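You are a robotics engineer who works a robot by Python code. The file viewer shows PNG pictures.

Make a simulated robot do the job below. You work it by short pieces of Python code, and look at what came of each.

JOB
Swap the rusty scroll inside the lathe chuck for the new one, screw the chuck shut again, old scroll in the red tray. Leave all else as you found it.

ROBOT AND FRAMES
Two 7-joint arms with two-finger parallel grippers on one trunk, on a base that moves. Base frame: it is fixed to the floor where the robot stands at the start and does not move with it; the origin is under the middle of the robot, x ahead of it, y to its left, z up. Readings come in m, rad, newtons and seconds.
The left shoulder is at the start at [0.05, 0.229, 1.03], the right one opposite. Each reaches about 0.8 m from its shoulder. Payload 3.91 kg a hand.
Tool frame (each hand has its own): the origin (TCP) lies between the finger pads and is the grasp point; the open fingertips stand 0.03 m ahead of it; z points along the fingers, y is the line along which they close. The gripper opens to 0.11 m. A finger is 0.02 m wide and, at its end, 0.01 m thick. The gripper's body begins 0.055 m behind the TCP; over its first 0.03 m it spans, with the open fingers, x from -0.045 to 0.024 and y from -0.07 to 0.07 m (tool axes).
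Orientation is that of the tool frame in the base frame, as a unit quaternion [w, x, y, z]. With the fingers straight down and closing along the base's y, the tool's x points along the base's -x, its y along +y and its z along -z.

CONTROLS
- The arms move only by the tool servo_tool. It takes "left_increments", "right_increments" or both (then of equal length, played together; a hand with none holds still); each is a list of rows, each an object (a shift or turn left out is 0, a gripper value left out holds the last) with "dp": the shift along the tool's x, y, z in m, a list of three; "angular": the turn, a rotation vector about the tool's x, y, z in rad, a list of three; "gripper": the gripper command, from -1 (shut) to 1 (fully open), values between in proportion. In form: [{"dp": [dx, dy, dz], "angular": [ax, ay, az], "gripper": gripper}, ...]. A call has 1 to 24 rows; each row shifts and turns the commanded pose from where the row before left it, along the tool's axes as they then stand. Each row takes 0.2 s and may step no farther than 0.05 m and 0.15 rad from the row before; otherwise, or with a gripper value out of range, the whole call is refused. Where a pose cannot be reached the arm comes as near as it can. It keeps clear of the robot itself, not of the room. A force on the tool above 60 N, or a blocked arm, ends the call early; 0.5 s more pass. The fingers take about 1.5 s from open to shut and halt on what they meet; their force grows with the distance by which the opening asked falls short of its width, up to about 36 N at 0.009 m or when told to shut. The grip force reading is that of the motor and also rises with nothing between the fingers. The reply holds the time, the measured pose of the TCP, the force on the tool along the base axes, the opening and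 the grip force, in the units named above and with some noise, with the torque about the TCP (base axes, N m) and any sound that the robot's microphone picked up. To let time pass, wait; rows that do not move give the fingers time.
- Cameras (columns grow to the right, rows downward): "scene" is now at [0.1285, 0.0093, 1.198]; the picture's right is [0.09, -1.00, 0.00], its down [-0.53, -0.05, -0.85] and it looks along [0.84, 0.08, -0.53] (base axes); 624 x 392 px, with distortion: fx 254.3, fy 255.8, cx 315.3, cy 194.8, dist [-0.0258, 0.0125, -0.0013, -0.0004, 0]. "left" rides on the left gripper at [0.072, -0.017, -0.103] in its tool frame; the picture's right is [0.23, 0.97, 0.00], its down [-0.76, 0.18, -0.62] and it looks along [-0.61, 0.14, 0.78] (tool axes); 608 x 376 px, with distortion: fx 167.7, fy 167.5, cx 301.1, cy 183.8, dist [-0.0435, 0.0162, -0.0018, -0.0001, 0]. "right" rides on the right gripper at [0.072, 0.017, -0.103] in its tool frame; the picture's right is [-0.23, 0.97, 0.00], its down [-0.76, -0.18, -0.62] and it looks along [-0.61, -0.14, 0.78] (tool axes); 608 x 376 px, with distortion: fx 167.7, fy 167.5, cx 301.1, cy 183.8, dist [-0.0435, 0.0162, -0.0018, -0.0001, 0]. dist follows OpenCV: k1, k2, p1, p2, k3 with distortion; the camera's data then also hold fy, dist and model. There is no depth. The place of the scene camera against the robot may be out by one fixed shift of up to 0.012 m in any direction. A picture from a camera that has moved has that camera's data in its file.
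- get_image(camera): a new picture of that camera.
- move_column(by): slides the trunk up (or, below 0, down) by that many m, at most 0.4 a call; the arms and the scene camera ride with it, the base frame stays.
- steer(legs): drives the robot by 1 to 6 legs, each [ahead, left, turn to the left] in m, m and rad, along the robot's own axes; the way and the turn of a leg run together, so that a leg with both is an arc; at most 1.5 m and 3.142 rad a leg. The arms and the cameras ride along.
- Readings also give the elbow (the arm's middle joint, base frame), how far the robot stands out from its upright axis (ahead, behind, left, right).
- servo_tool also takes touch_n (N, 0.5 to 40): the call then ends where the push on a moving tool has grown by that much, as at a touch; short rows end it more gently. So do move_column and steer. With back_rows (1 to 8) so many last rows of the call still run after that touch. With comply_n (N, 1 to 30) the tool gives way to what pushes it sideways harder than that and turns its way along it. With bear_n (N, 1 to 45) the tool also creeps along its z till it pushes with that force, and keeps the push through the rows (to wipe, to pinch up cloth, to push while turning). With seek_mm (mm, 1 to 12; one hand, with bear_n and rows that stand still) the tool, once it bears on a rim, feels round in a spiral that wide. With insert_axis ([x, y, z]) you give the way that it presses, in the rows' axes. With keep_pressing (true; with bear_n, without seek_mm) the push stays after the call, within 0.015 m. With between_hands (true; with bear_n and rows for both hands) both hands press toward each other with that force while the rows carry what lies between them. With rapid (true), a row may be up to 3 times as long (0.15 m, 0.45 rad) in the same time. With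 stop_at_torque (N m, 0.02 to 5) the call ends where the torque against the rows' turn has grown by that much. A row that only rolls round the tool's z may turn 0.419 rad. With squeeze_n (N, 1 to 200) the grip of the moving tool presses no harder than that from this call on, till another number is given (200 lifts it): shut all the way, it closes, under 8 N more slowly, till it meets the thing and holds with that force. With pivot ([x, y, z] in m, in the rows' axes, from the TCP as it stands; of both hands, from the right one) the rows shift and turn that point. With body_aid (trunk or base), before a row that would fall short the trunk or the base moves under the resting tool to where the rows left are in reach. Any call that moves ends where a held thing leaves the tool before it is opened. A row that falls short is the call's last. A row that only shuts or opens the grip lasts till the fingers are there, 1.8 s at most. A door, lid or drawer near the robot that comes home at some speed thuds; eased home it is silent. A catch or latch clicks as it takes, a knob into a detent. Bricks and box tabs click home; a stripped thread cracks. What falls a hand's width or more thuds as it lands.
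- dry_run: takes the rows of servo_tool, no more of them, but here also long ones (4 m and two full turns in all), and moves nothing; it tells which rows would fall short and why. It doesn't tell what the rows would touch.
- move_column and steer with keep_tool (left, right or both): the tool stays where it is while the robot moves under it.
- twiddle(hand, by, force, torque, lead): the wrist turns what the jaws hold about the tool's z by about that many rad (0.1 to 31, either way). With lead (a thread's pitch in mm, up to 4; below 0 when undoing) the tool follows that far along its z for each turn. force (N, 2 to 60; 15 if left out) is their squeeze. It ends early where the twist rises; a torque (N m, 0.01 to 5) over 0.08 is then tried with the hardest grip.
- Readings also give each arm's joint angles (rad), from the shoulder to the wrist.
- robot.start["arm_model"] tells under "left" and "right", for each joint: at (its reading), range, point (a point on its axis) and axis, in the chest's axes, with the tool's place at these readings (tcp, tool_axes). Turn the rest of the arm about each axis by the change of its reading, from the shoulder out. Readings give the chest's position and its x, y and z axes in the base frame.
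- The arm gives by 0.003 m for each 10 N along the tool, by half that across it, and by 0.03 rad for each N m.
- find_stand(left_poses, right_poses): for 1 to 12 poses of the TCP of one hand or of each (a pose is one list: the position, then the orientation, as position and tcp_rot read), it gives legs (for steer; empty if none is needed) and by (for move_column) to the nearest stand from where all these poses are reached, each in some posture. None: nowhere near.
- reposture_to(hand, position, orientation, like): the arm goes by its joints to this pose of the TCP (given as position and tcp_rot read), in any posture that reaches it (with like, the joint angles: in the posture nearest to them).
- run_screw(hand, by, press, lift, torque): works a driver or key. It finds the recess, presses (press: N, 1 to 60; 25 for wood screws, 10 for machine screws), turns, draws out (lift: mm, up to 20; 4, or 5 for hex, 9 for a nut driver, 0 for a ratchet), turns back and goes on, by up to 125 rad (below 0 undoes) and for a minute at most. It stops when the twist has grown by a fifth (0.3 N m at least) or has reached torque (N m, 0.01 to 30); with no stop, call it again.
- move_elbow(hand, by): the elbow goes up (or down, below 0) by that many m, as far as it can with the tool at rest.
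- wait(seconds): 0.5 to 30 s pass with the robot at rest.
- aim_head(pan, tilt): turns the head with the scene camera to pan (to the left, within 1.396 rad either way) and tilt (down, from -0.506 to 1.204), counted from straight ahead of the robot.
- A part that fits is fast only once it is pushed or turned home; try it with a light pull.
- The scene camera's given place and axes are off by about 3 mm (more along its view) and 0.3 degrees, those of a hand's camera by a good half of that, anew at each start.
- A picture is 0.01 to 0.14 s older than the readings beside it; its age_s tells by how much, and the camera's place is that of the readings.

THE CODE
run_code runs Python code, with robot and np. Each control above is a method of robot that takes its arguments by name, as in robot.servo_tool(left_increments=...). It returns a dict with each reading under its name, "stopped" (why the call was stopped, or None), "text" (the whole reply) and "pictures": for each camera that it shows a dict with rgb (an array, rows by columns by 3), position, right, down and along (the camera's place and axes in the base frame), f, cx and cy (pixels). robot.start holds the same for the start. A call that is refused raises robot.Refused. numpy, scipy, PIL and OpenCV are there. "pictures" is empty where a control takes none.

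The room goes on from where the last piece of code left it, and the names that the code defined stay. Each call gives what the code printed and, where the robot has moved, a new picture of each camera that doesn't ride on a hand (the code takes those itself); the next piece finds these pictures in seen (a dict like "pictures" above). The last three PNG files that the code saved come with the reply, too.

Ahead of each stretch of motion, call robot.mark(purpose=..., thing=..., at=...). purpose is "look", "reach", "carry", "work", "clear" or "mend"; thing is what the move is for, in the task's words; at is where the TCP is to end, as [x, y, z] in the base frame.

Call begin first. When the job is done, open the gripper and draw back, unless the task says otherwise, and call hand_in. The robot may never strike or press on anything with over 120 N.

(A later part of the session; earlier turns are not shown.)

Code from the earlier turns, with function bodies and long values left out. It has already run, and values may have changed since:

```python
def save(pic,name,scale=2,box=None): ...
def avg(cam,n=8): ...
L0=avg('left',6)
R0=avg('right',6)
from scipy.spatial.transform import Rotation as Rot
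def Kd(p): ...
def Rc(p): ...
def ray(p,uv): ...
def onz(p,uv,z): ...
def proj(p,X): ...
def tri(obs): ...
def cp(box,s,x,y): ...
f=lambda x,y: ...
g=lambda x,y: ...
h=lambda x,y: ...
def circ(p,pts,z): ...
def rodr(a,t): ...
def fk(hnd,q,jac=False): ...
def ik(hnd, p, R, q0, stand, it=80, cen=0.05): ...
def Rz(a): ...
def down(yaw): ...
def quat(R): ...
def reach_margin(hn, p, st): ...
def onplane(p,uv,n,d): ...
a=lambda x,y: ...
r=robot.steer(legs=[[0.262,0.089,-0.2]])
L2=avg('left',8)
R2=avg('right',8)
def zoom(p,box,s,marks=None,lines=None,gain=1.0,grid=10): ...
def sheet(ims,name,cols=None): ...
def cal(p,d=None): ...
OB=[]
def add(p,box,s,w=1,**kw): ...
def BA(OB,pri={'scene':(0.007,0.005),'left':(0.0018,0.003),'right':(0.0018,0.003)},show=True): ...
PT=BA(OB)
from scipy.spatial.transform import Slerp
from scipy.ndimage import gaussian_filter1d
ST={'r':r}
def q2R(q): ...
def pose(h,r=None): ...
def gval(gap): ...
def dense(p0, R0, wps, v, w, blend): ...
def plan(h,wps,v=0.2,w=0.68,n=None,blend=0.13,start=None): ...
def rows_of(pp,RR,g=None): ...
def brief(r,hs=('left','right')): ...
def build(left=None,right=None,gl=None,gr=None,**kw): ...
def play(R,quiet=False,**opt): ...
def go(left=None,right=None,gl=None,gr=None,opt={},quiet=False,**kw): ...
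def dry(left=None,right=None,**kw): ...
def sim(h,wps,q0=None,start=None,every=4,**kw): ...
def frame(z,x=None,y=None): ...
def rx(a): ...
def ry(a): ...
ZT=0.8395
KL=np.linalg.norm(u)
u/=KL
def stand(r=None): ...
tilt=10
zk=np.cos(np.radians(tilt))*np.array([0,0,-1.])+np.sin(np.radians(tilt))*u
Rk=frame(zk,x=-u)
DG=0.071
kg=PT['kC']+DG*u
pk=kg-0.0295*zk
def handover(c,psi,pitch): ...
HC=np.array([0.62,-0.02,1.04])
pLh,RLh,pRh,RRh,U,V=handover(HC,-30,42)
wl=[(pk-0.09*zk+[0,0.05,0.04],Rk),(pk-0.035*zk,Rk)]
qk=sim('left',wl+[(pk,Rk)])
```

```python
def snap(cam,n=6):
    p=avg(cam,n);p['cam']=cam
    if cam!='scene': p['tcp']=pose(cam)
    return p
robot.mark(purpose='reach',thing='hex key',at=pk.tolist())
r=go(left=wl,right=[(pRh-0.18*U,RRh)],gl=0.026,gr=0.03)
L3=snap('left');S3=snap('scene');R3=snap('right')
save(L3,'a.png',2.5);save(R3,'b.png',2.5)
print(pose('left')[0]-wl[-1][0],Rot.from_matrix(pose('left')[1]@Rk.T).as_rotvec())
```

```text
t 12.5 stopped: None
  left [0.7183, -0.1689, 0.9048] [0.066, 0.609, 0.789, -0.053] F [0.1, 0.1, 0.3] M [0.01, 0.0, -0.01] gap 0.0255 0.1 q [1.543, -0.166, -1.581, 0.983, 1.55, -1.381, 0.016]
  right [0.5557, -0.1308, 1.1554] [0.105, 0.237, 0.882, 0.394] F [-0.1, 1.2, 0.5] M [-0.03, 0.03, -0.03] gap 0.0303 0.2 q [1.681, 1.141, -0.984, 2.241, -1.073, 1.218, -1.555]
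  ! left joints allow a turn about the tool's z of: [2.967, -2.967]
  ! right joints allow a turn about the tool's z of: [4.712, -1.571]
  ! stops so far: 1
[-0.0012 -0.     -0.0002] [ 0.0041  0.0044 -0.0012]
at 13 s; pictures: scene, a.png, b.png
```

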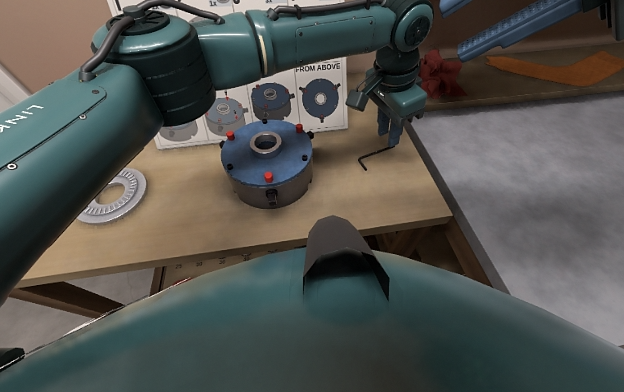

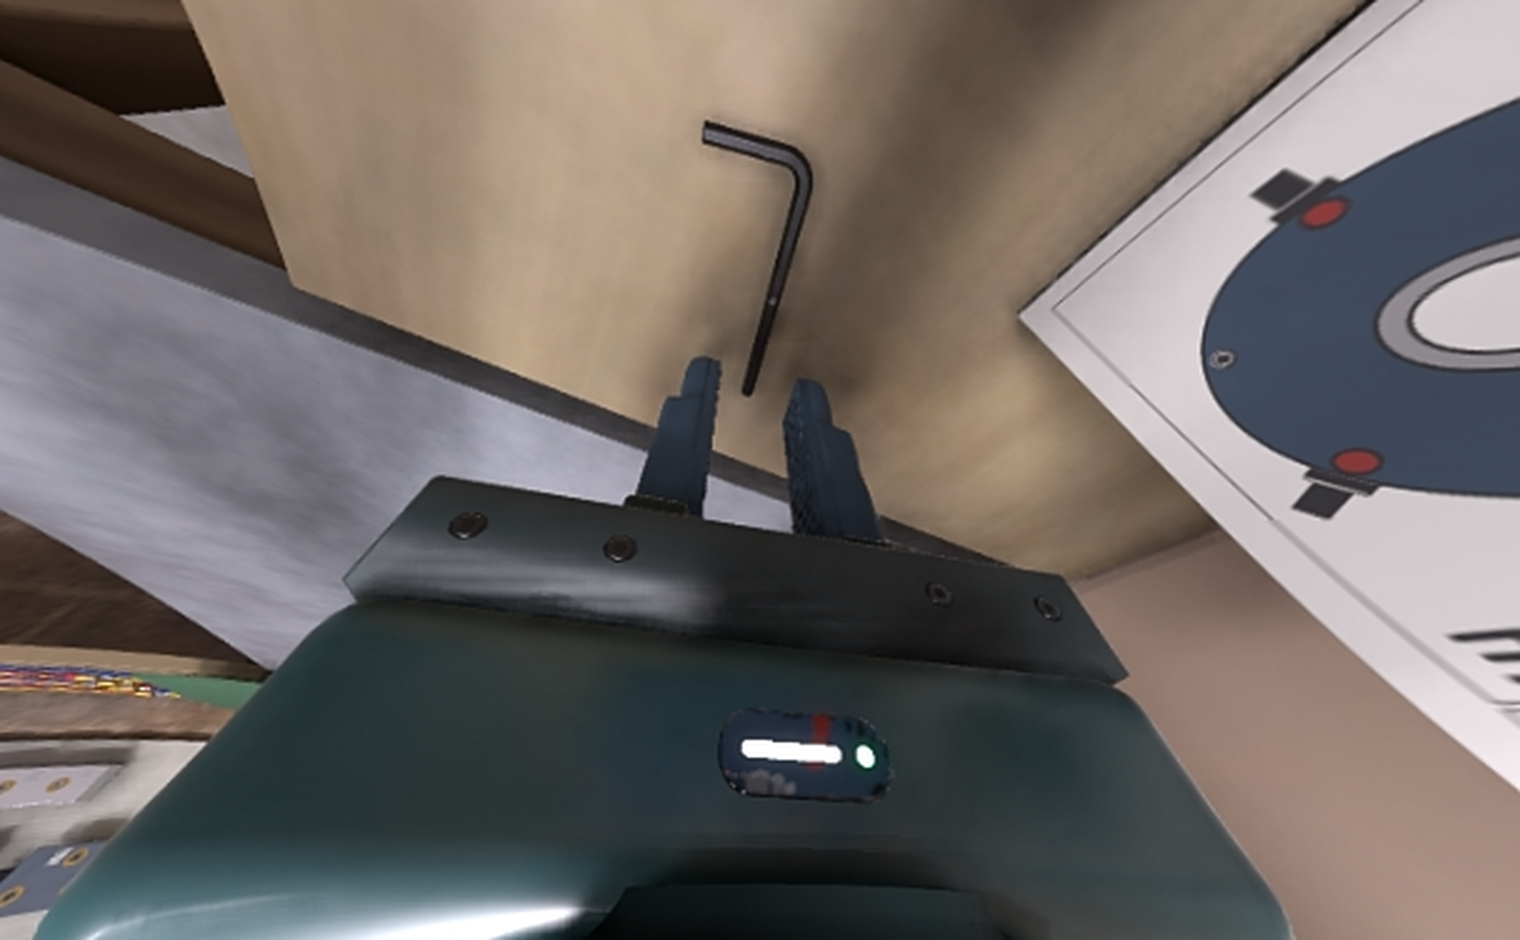

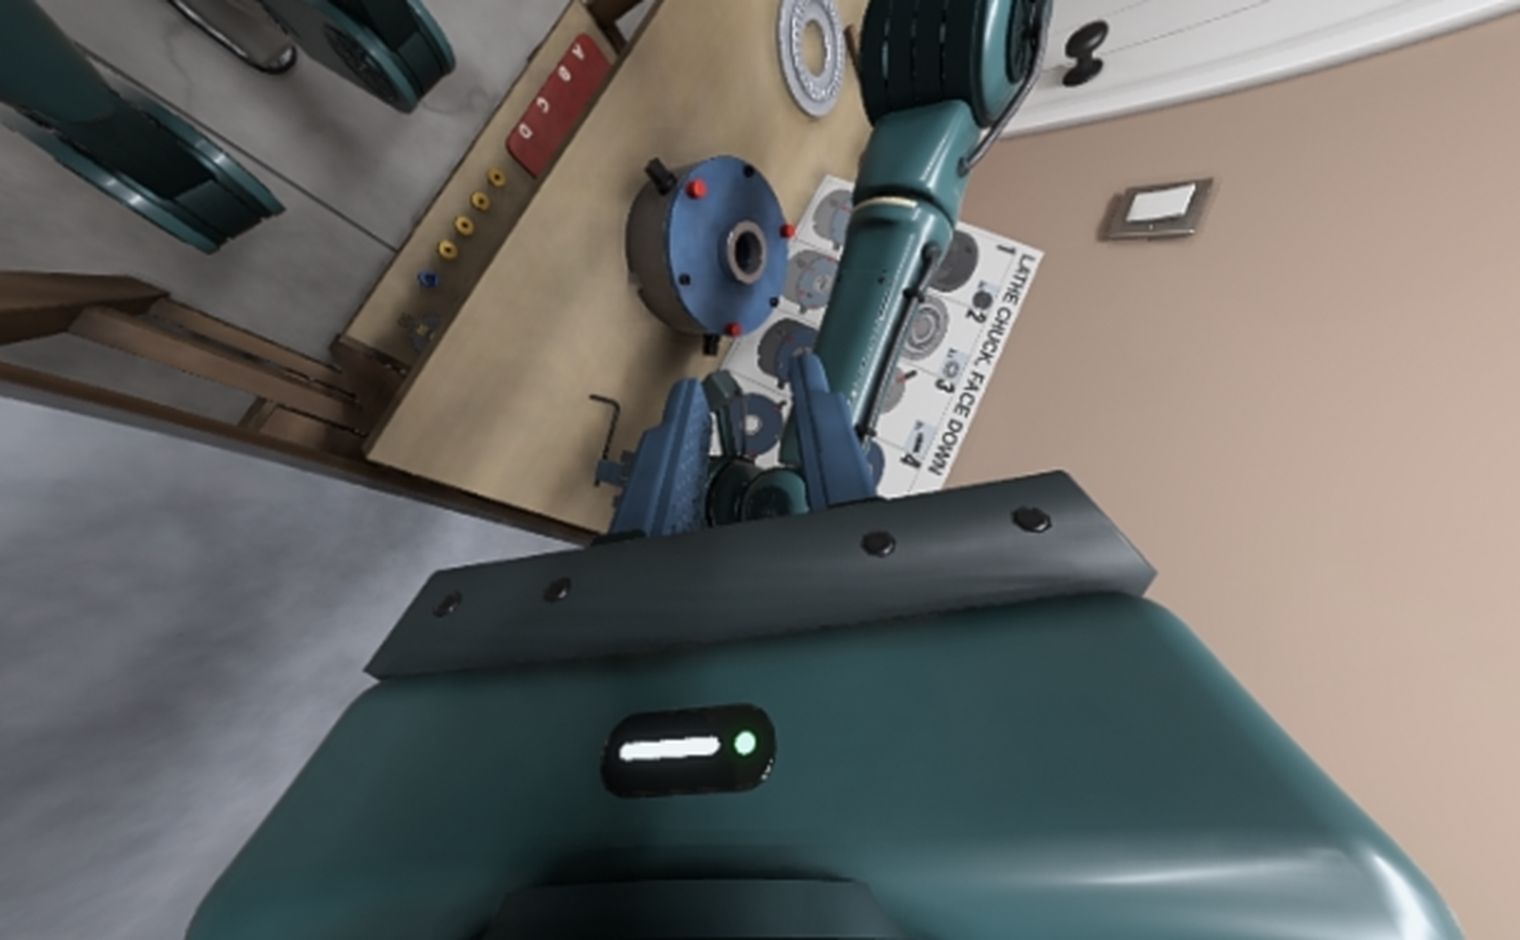

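```python
sheet([zoom(L3,(260,35,345,185),8,marks=proj(cal(L3),[PT[k] for k in ['kT','kS','kC']])),zoom(R3,(225,50,325,200),8,marks=proj(cal(R3),[PT[k] for k in PT]))],'a.png')
```

```text
at 13 s; pictures: a.png
```

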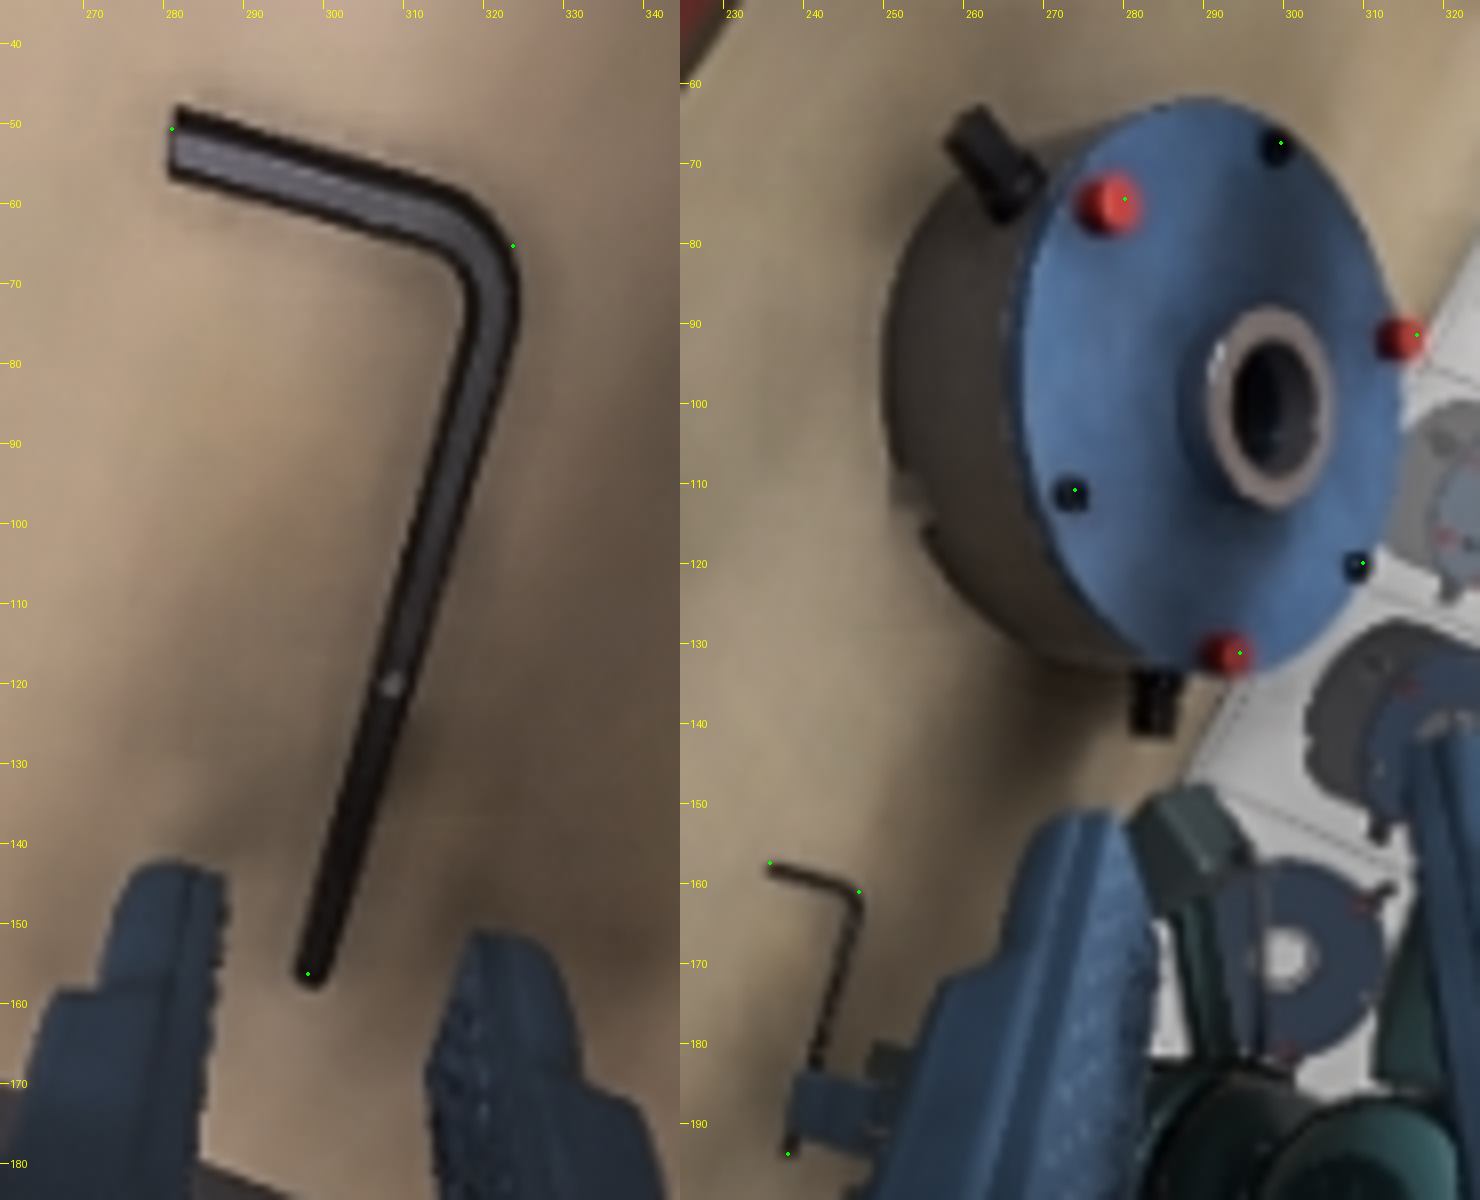

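```python
add(L3,(260,35),8,kS=(173,143),kC=(513,232),kT=(311,984))
add(R3,(225,50),8,pF=(441,203),pL=(734,339),pR=(556,657),sL=(597,147),sR=(391,494),sB=(676,567),kS=(88,868),kT=(110,1157))
PT=BA(OB,show=False)
KEY0={k:PT[k].copy() for k in ['kC','kT','kS']}
u=PT['kT']-PT['kC'];u[2]=0;KL=np.linalg.norm(u);u/=KL;print(u,KL,np.degrees(np.arctan2(u[1],u[0])))
zk=np.cos(np.radians(tilt))*np.array([0,0,-1.])+np.sin(np.radians(tilt))*u
Rk=frame(zk,x=-u)
kg=PT['kC']+DG*u;kg[2]=ZT+0.002
pk=kg-0.0295*zk;print(pk)
r=go(left=[(pk+[0,0,0.006],Rk)],v=0.1,blend=0.08,gl=0.018)
p,R=pose('left')
rows=rows_of(*plan('left',[(pk+[0,0,-0.007],Rk)],v=0.01,blend=0))
r=play({'left_increments':rows},touch_n=3)
```

```text
scene [-4.9127  4.6699  8.0238 -1.3062 -1.1303 -5.2987] [1.0844 1.0805 0.7855 2.0795 1.6506 1.142 ]
left [-0.8982  0.3245 -0.6453  0.4561  4.2154 -2.2746] [0.6666 0.831  0.8168 1.7427 1.6554 1.4237]
right [ 1.1104 -0.2369  0.5134  0.4639 -1.8806  1.8851] [1.2553 0.9235 0.7557 2.1953 2.4998 1.849 ]
h1 [0.7805 0.4445 0.839 ] [1.4 1.6 1.8] 
h2 [0.781  0.5248 0.8385] [1.6 1.9 1.9] 
h3 [0.7227 0.5273 0.8381] [1.3 1.8 1.8] 
hole [0.6921 0.3718 0.8478] [1.  1.1 1.4] 
kC [ 0.7026 -0.11    0.8415] [0.7 0.7 1.4] 
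kS [ 0.6714 -0.119   0.8409] [0.6 0.6 1.2] 
kT [ 0.7273 -0.1996  0.8419] [0.7 0.8 1.3] 
pF [0.6195 0.07   0.9255] [0.5 0.7 0.9] 
pL [0.7279 0.1313 0.9254] [0.8 0.7 1. ] 
pR [0.7267 0.0065 0.9249] [0.7 0.7 1. ] 
sB [0.7628 0.0685 0.9161] [0.8 0.7 1.1] 
sL [0.6565 0.1323 0.9156] [0.6 0.7 1. ] 
sR [0.6545 0.0073 0.9159] [0.5 0.7 1. ] 
[ 0.2661 -0.9639  0.    ] 0.09285774358622073 -74.56854214149169
[ 0.7201 -0.1735  0.8706]
t 13.7 stopped: None
  left [0.7217, -0.174, 0.8762] [0.07, 0.606, 0.791, -0.052] F [-0.6, 0.6, -0.8] M [0.0, -0.01, 0.01] gap 0.0178 0.2 q [1.492, -0.192, -1.604, 0.937, 1.511, -1.337, 0.009]
  ! left joints allow a turn about the tool's z of: [2.967, -2.967]
  ! stops so far: 1
t 15.1 stopped: stopped in row 5 (left hand): the force on the tool changed by as much as was asked; the commanded pose now lies on the row's line, as far along as the tool got
  left [0.7189, -0.1735, 0.8714] [0.071, 0.605, 0.791, -0.051] F [0.1, -0.1, 0.4] M [0.02, 0.03, 0.02] gap 0.0178 0.1 q [1.482, -0.188, -1.607, 0.942, 1.504, -1.33, 0.01]
  ! left joints allow a turn about the tool's z of: [2.967, -2.967]
  ! stops so far: 1
  ! stopped in row 5 (left hand): the force on the tool changed by as much as was asked; the commanded pose now lies on the row's line, as far along as the tool got
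at 15 s; pictures: scene
```

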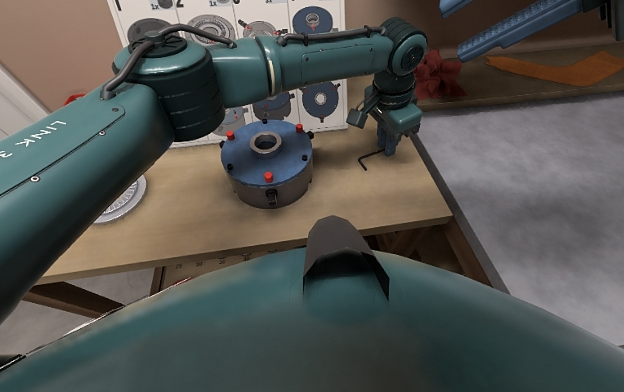

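```python
def grip(h,gap,**opt):
    r=robot.servo_tool(**{h+'_increments':[{'gripper':gval(gap)}]},**opt);ST['r']=r;brief(r,[h]);return r
def toTool(h,X,r=None):
    p,R=pose(h,r);return (np.array(X)-p)@R
La=snap('left',3)
print(toTool('left',[PT['kC'],PT['kT']]))
r=grip('left',0)
L4=snap('left')
sheet([zoom(La,(260,20,345,185),7,marks=proj(cal(La),[PT[k] for k in ['kT','kS','kC']])),zoom(L4,(260,20,345,185),7,marks=proj(cal(L4),[PT[k] for k in ['kT','kS','kC']]))],'a.png')
```

```text
[[ 0.0697  0.0007  0.0181]
 [-0.0218  0.0011  0.0338]]
t 15.9 stopped: None
  left [0.7188, -0.1734, 0.8716] [0.072, 0.604, 0.792, -0.052] F [0.2, 0.1, 1.3] M [-0.01, -0.03, -0.03] gap 0.0044 36.7 q [1.482, -0.185, -1.606, 0.949, 1.503, -1.326, 0.017]
  ! left joints allow a turn about the tool's z of: [2.967, -2.967]
  ! stops so far: 1
at 16 s; pictures: scene, a.png
```

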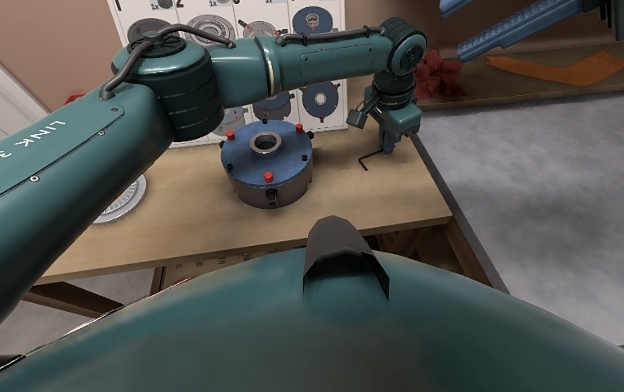

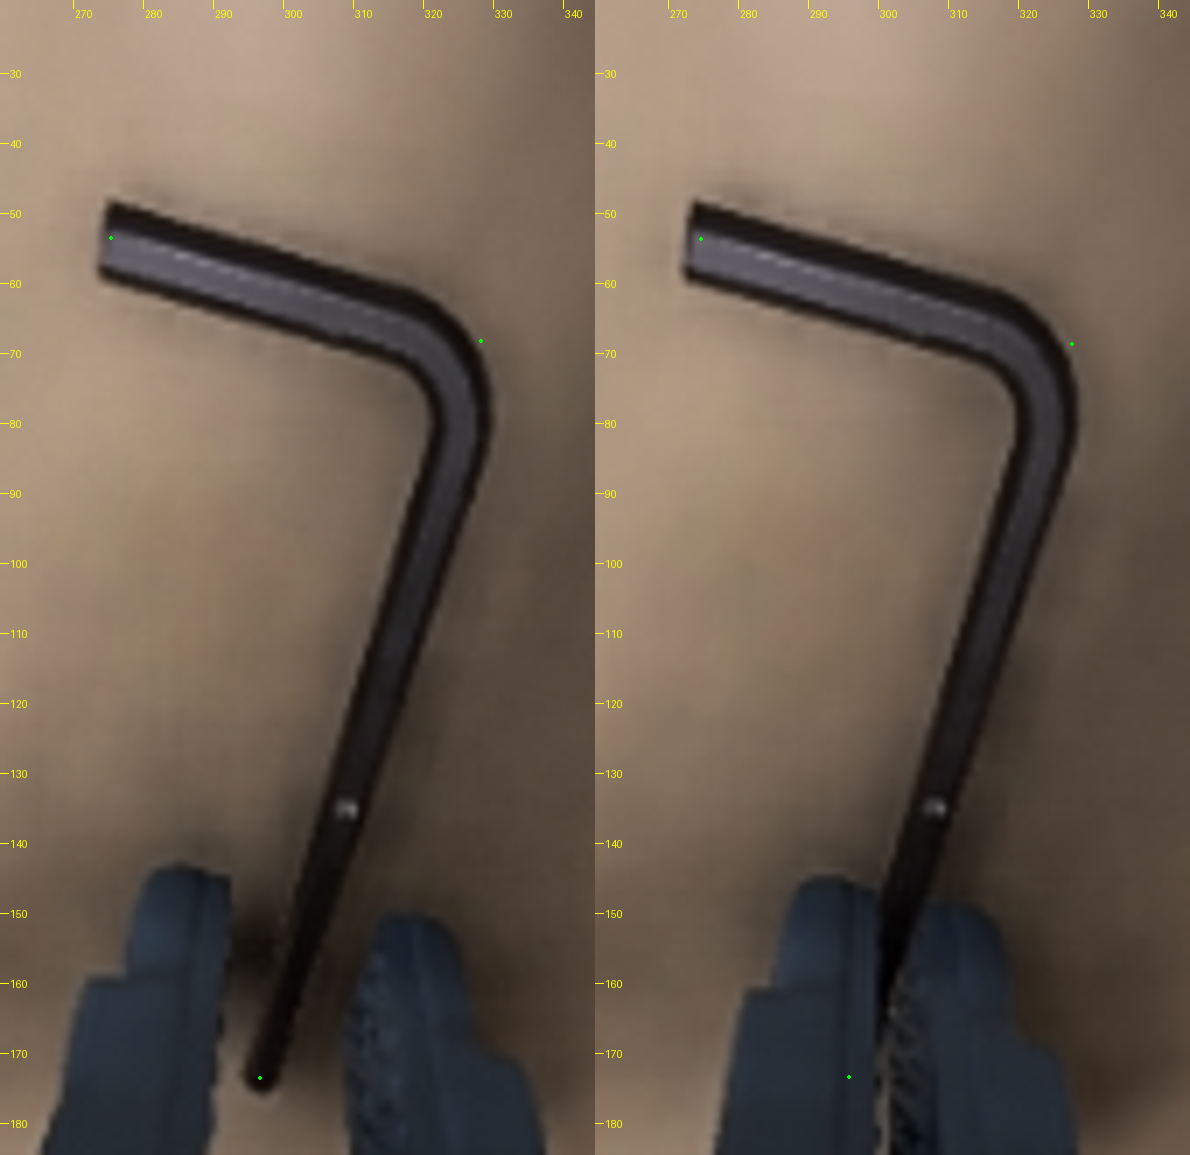

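```python
KPICK=pose('left')
kL=toTool('left',[PT['kC'],PT['kT'],PT['kS']]);kL[:,1]-=0.0009;print(kL)
Z={'dp':[0,0,0],'angular':[0,0,0]}
robot.mark(purpose='carry',thing='hex key (to the right hand)',at=pLh.tolist())
pLh,RLh,pRh,RRh,U,V=handover(HC,-30,42)
Lr=rows_of(*plan('left',[(pk+[0,0.01,0.09],Rk),(pLh,RLh)],w=0.72))
Rr=rows_of(*plan('right',[(pRh-0.052*U,RRh)],v=0.13),g=0.024)
print(len(Lr),len(Rr))
Rr=[Z]*(len(Lr)-len(Rr))+Rr
r=play({'left_increments':Lr,'right_increments':Rr})
L5=snap('left');R5=snap('right');S5=snap('scene')
def toW(h,X,r=None):
    p,R=pose(h,r);return np.array(X)@R.T+p
kw_=toW('left',kL);print(toTool('right',kw_))
sheet([zoom(L5,(200,0,400,190),5,marks=proj(cal(L5),kw_)),zoom(R5,(220,60,380,230),6,marks=proj(cal(R5),kw_))],'a.png')
sheet([zoom(S5,(200,20,440,200),6,marks=proj(cal(S5),kw_))],'b.png')
```

```text
[[ 0.0697  0.0001  0.0181]
 [-0.0218  0.0002  0.0341]
 [ 0.0694 -0.0323  0.0186]]
22 8
t 20.7 stopped: None
  left [0.6549, 0.04, 1.0187] [-0.24, -0.483, 0.831, -0.138] F [-0.2, -0.8, 1.1] M [0.01, 0.02, 0.0] gap 0.0038 36.4 q [1.606, 0.691, -1.381, 1.824, 2.042, -1.363, 2.374]
  right [0.6039, -0.0487, 1.0695] [0.105, 0.238, 0.882, 0.393] F [-0.6, 0.1, -0.1] M [-0.01, -0.01, 0.02] gap 0.0241 0.0 q [1.567, 0.874, -1.216, 2.265, -1.51, 1.018, -1.349]
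  ! left joints allow a turn about the tool's z of: [5.411, -0.698]
  ! right joints allow a turn about the tool's z of: [4.363, -1.571]
  ! stops so far: 1
[[-0.0001  0.0009  0.0445]
 [ 0.0006  0.0009  0.1373]
 [-0.0325  0.0007  0.045 ]]
at 21 s; pictures: scene, a.png, b.png
```

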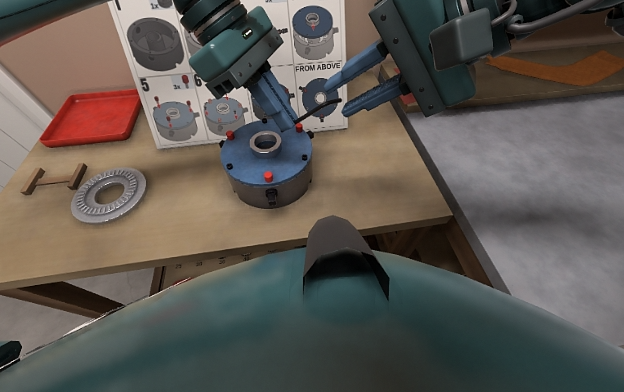

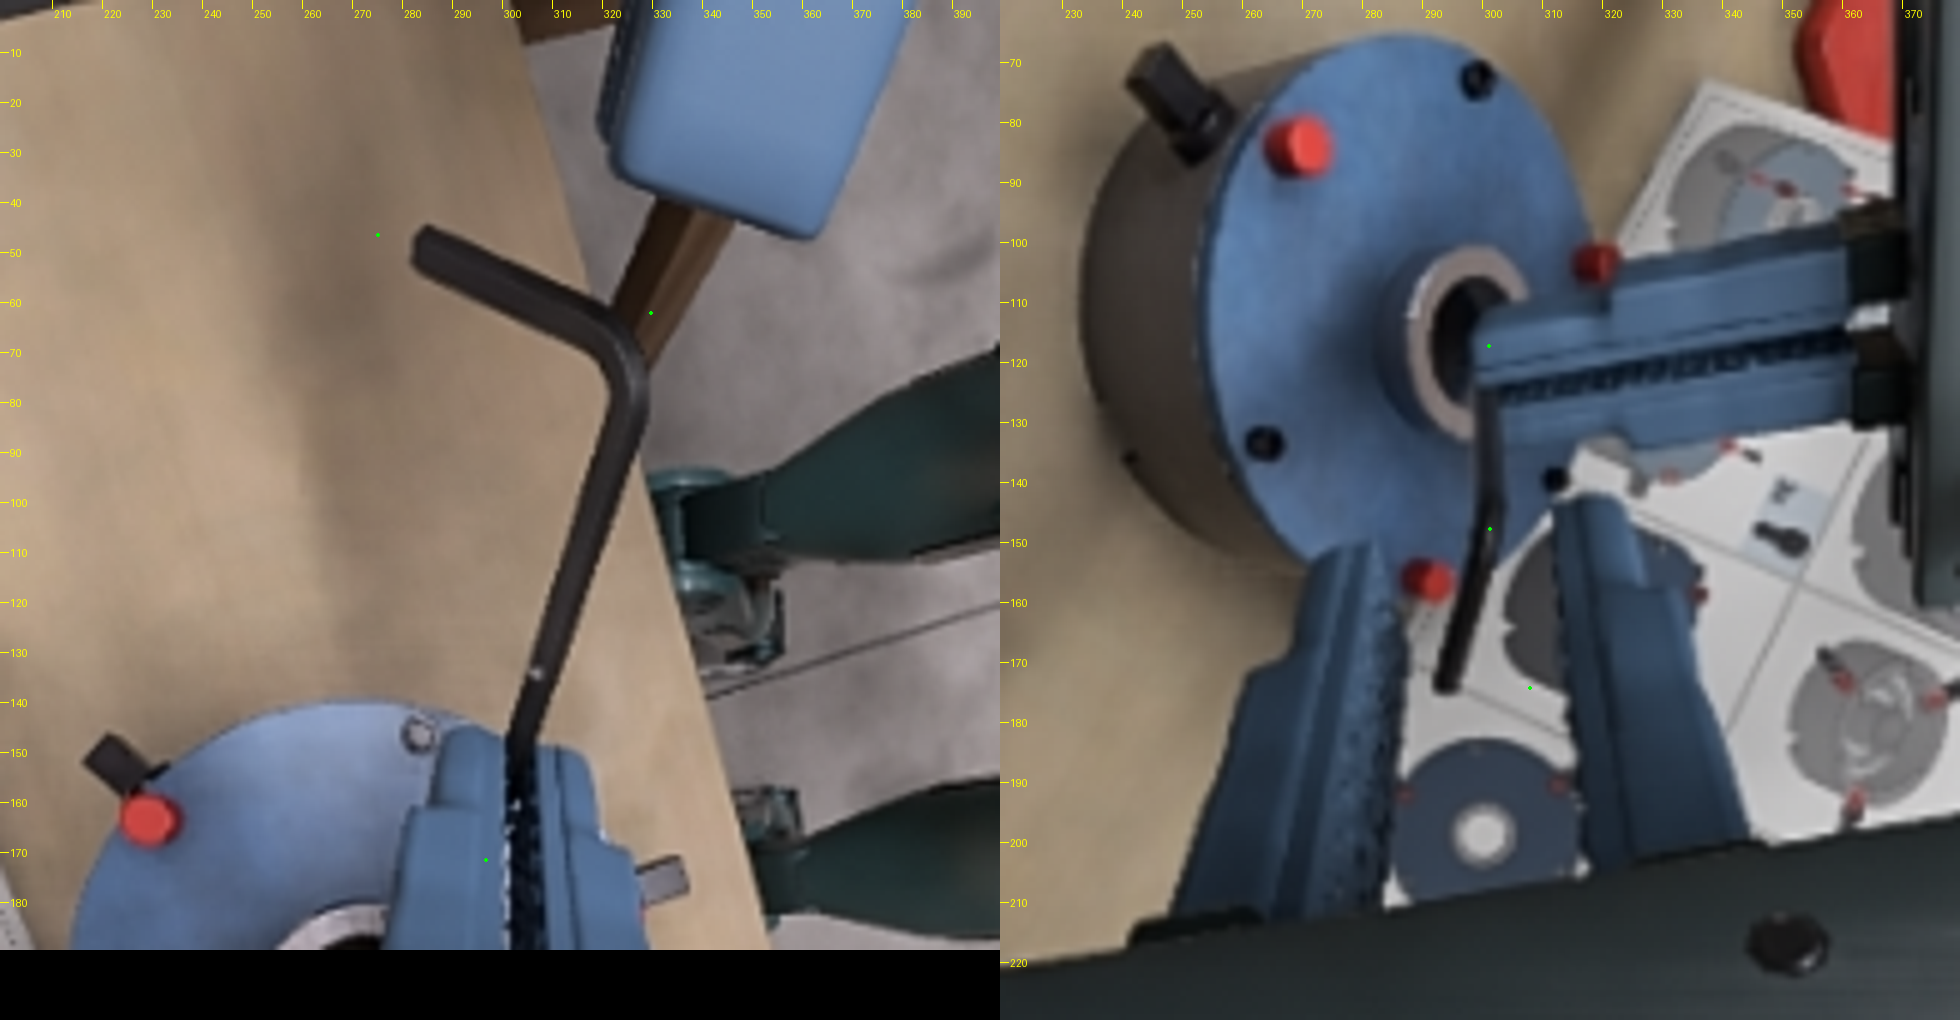

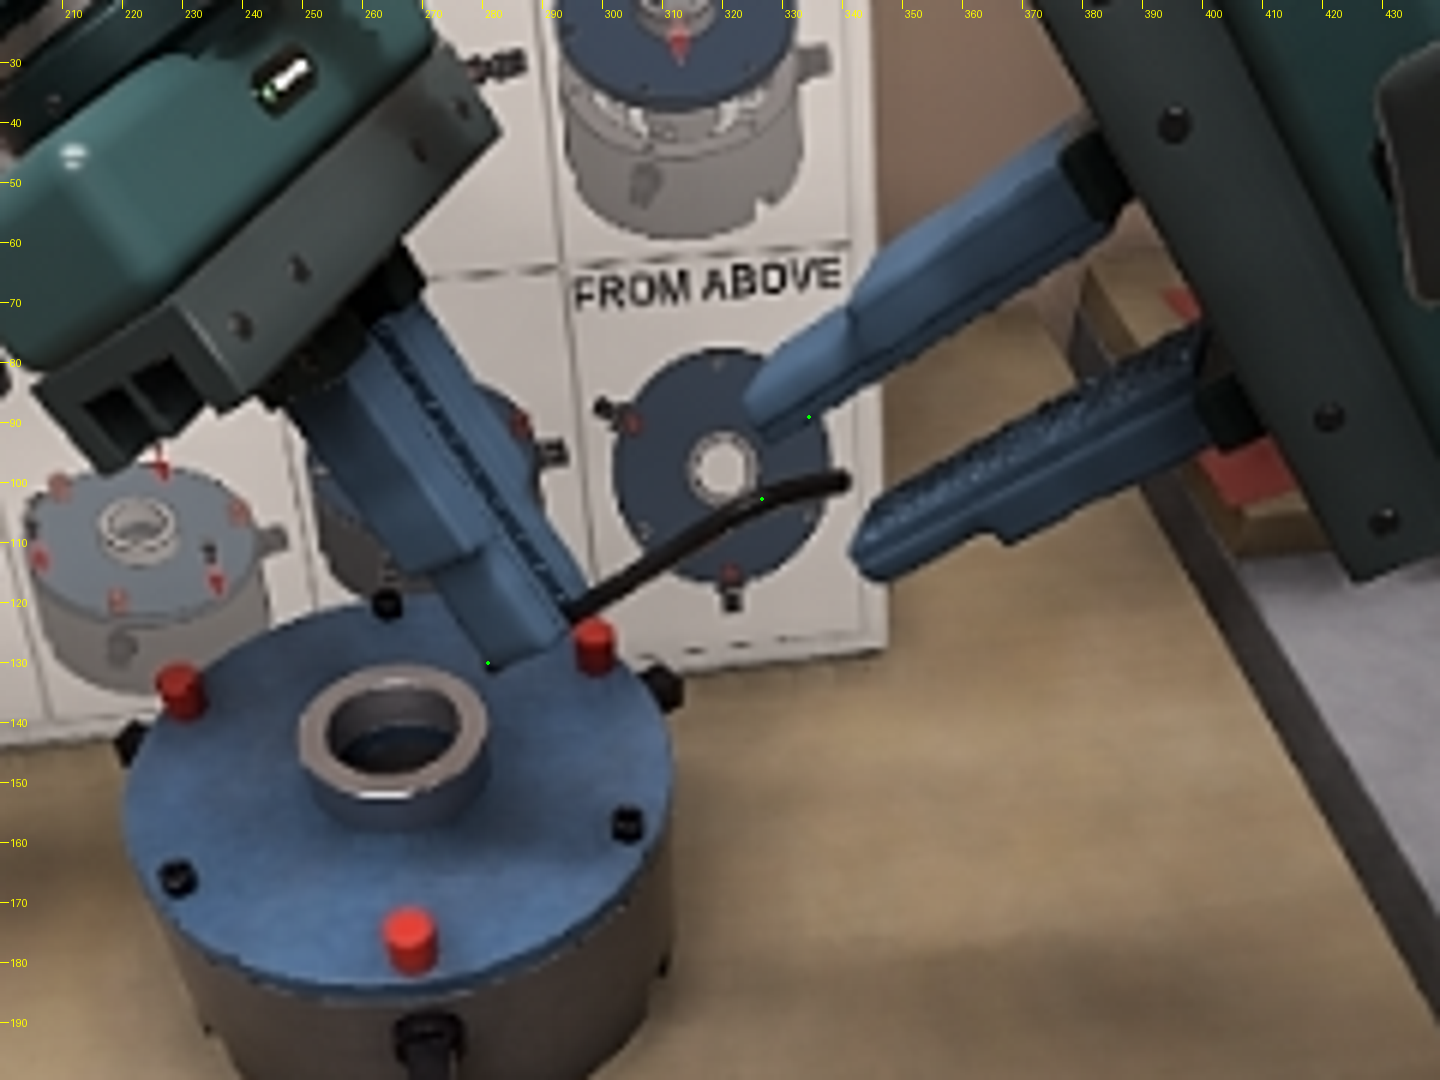

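```python
sheet([zoom(R5,(280,110,320,185),12,gain=1.5),zoom(S5,(285,88,350,130),14,gain=1.5)],'a.png')
sheet([zoom(L5,(270,35,340,160),9,gain=1.4),zoom(L5,(205,135,345,200),7)],'b.png')
```

```text
at 21 s; pictures: a.png, b.png
```

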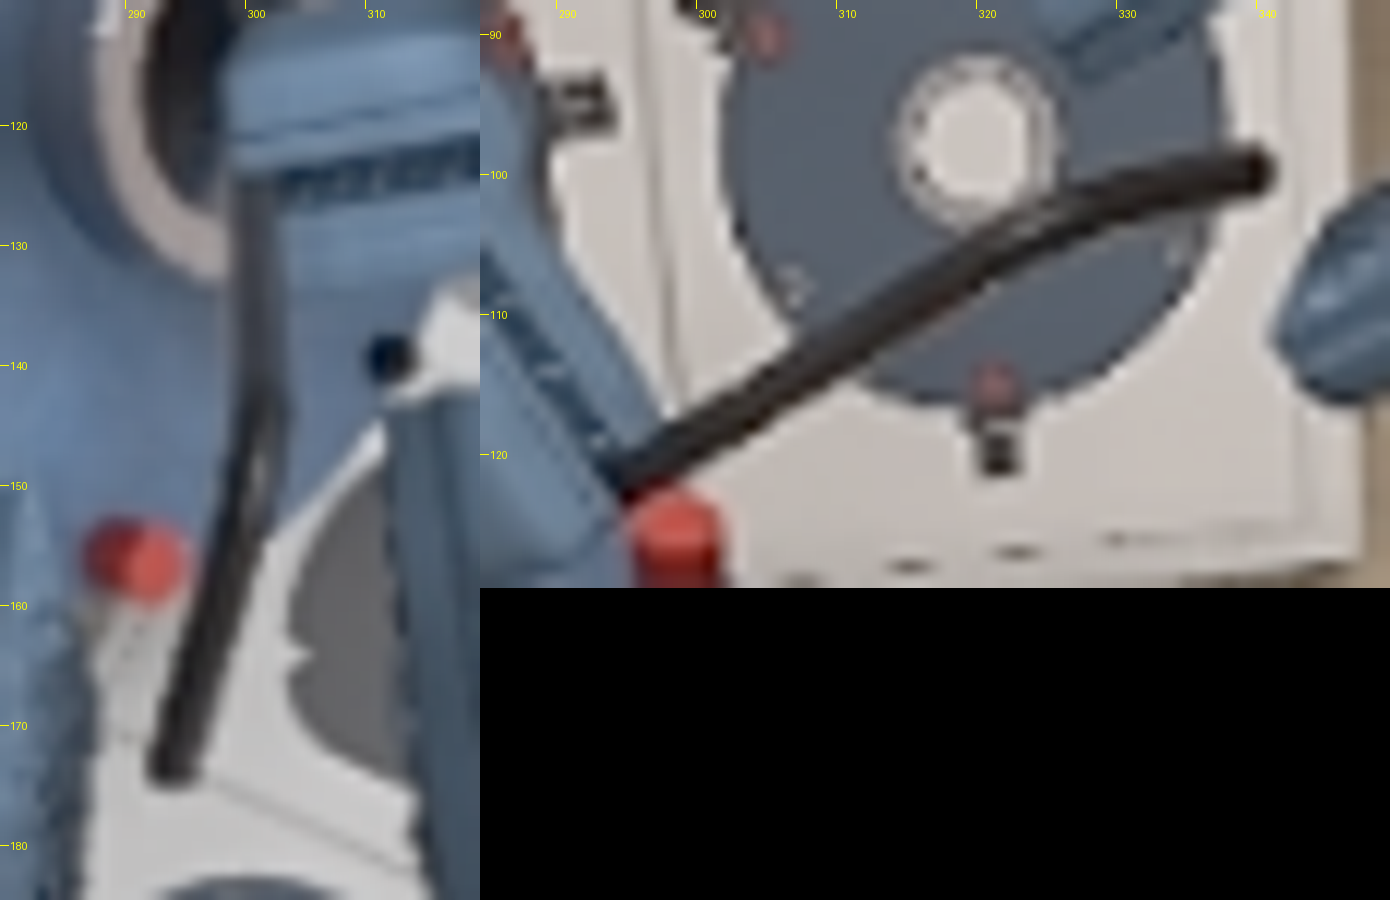

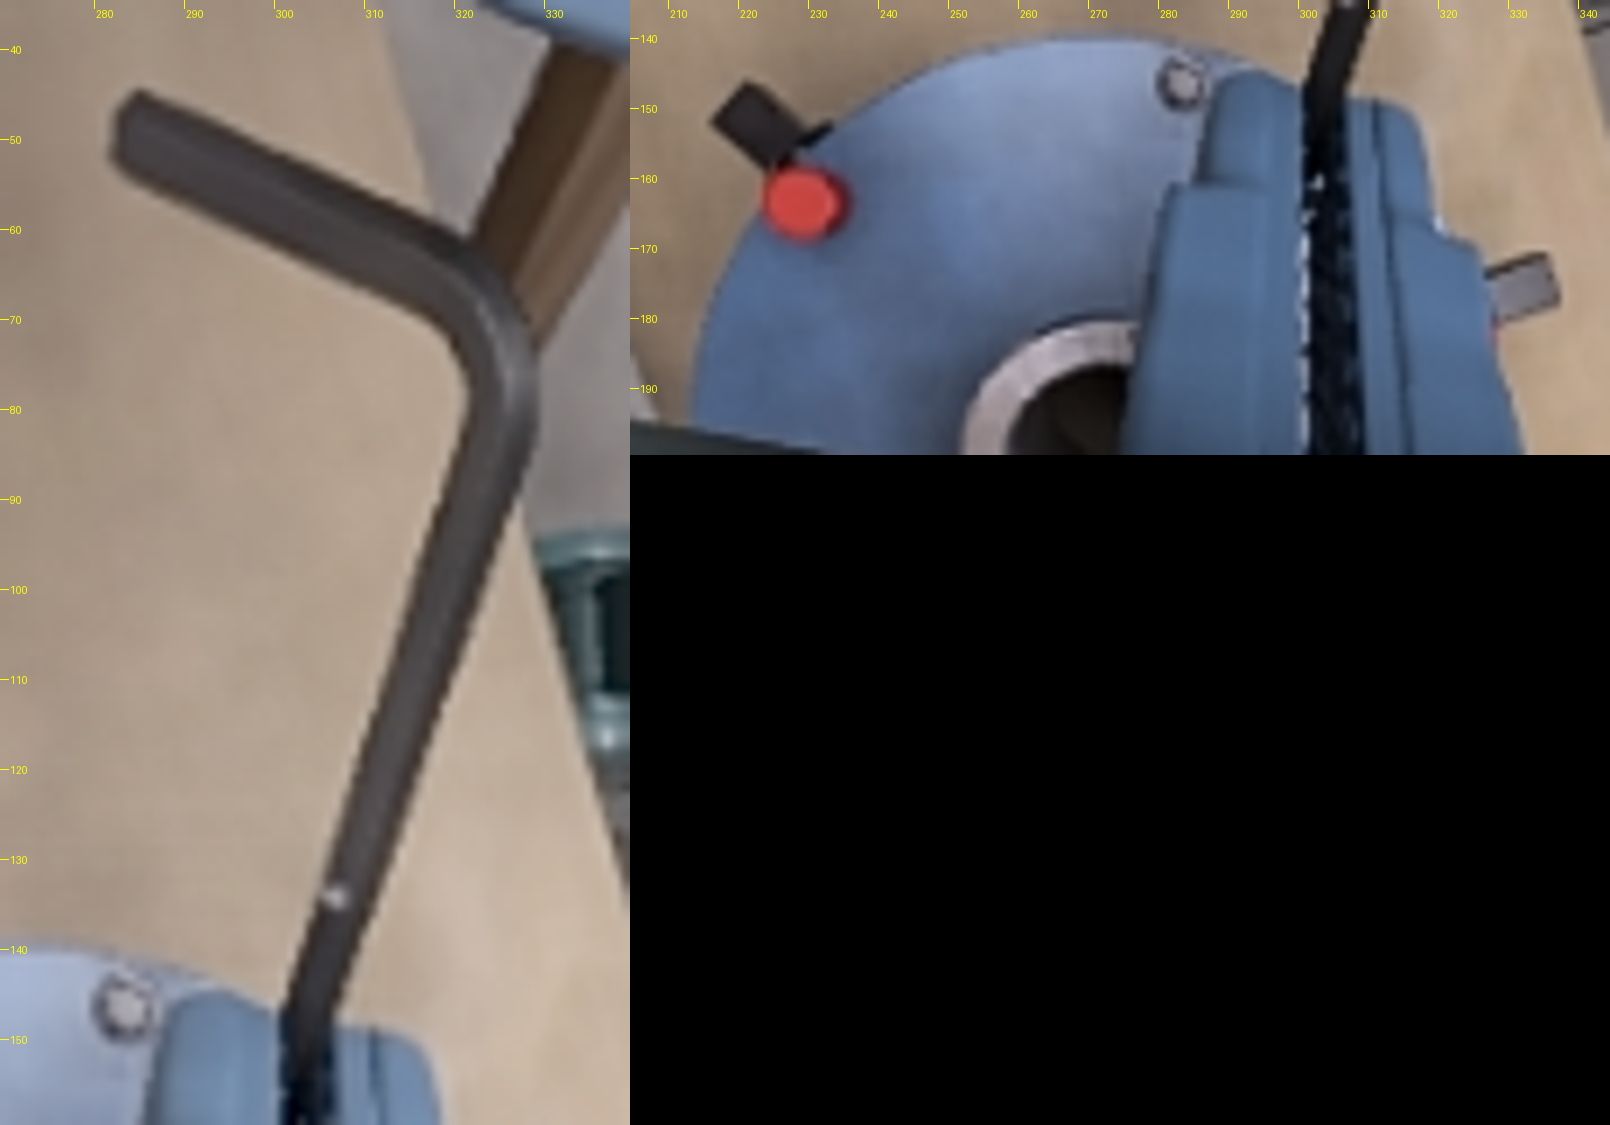

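```python
for nm,p in [('L3',L3),('La',La),('L4',L4),('L5',L5),('R3',R3),('R5',R5)]:
    t,R=p['tcp'];print(nm,(p['position']-t)@R,p['along']@R,p['right']@R)
r=robot.get_image(camera='left');print(r['text']);print(r.keys())
print(pose('left'))
```

```text
L3 [ 0.0736 -0.0177 -0.1015] [-0.6081  0.143   0.7809] [0.2292 0.9735 0.0001]
La [ 0.073  -0.0163 -0.1036] [-0.6052  0.1419  0.7833] [0.2291 0.9734 0.0007]
L4 [ 0.0736 -0.0157 -0.1033] [-0.6074  0.1428  0.7814] [0.2305 0.9731 0.0013]
L5 [ 0.07   -0.0169 -0.1018] [-0.6064  0.143   0.7822] [ 0.2272  0.9739 -0.002 ]
R3 [ 0.0707  0.0172 -0.1039] [-0.6062 -0.1409  0.7827] [-0.2253  0.9743  0.001 ]
R5 [ 0.0711  0.0163 -0.1036] [-0.6057 -0.1405  0.7831] [-0.2271  0.9739 -0.0009]
taken
dict_keys(['stopped', 'text', 'taken', 'pictures'])
(array([0.6549, 0.04  , 1.0187]), array([[-0.4185, -0.8686, -0.2654],
       [-0.7361,  0.4956, -0.461 ],
       [ 0.5319,  0.0025, -0.8468]]))
at 21 s; pictures: none, as the robot has not moved
```

```python
for i in range(4):
    p=robot.get_image(camera='left')['pictures']['left'];print(p['position'],p['along'],p['right'])
print(L5['position'],L5['along'])
MNT={'left':(np.array([0.072,-0.017,-0.103]),np.array([[0.2285,0.9735,0],[-0.7626,0.179,-0.6216],[-0.6052,0.1420,0.7833]]).T),
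     'right':(np.array([0.072,0.017,-0.103]),np.array([[-0.2270,0.9739,0],[-0.7626,-0.1778,-0.622],[-0.6058,-0.1412,0.783]]).T)}
def camtcp(p):
    t,M=MNT[p['cam']];u_,s_,v_=np.linalg.svd(M);R=Rc(p)@(u_@v_).T;return p['position']-R@t,R
for nm,p in [('L0',L0),('L2',L2),('L3',L3),('La',La),('L4',L4),('L5',L5),('R0',R0),('R2',R2),('R3',R3),('R5',R5)]:
    t,R=camtcp(p);print(nm,t,np.array(quat(R)),p.get('tcp',[None])[0])
print(wl[-1][0],pRh-0.18*U,pRh-0.052*U,pLh)
```

```text
[0.6673 0.027  1.1421] [-0.0781  0.1567 -0.9846] [-0.9404  0.3163  0.125 ]
[0.6673 0.027  1.1421] [-0.0781  0.1567 -0.9846] [-0.9404  0.3163  0.125 ]
[0.6673 0.027  1.1421] [-0.0781  0.1567 -0.9846] [-0.9404  0.3163  0.125 ]
[0.6673 0.027  1.1421] [-0.0781  0.1567 -0.9846] [-0.9404  0.3163  0.125 ]
[0.6673 0.027  1.1421] [-0.0781  0.1567 -0.9846]
L0 [0.457  0.2106 1.0408] [-0.0001  0.0015  1.     -0.0003] None
L2 [0.7313 0.1823 1.1206] [ 0.0008  0.0921  0.9957 -0.0001] None
L3 [ 0.7175 -0.1681  0.9034] [ 0.0677  0.6085  0.7889 -0.0539] [ 0.7183 -0.1689  0.9048]
La [ 0.7192 -0.1723  0.8718] [ 0.0709  0.605   0.7914 -0.0513] [ 0.7189 -0.1735  0.8714]
L4 [ 0.7197 -0.1717  0.8719] [ 0.073   0.6031  0.7925 -0.0533] [ 0.7188 -0.1734  0.8716]
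L5 [0.6553 0.0412 1.0167] [-0.2399 -0.4821  0.8314 -0.1368] [0.6549 0.04   1.0187]
R0 [ 0.3372 -0.1041  1.0712] [ 0.0006 -0.0002  1.      0.0009] None
R2 [ 0.5581 -0.1039  1.1507] [-0.0004  0.0903  0.9959  0.0005] None
R3 [ 0.5566 -0.132   1.1562] [0.1053 0.2363 0.8823 0.3933] [ 0.5557 -0.1308  1.1554]
R5 [ 0.6042 -0.0499  1.0695] [0.1051 0.2379 0.8818 0.3934] [ 0.6039 -0.0487  1.0695]
[ 0.7195 -0.1689  0.905 ] [ 0.5561 -0.1307  1.1551] [ 0.6037 -0.0483  1.0694] [0.6542 0.0392 1.0175]
at 21 s; pictures: none, as the robot has not moved
```

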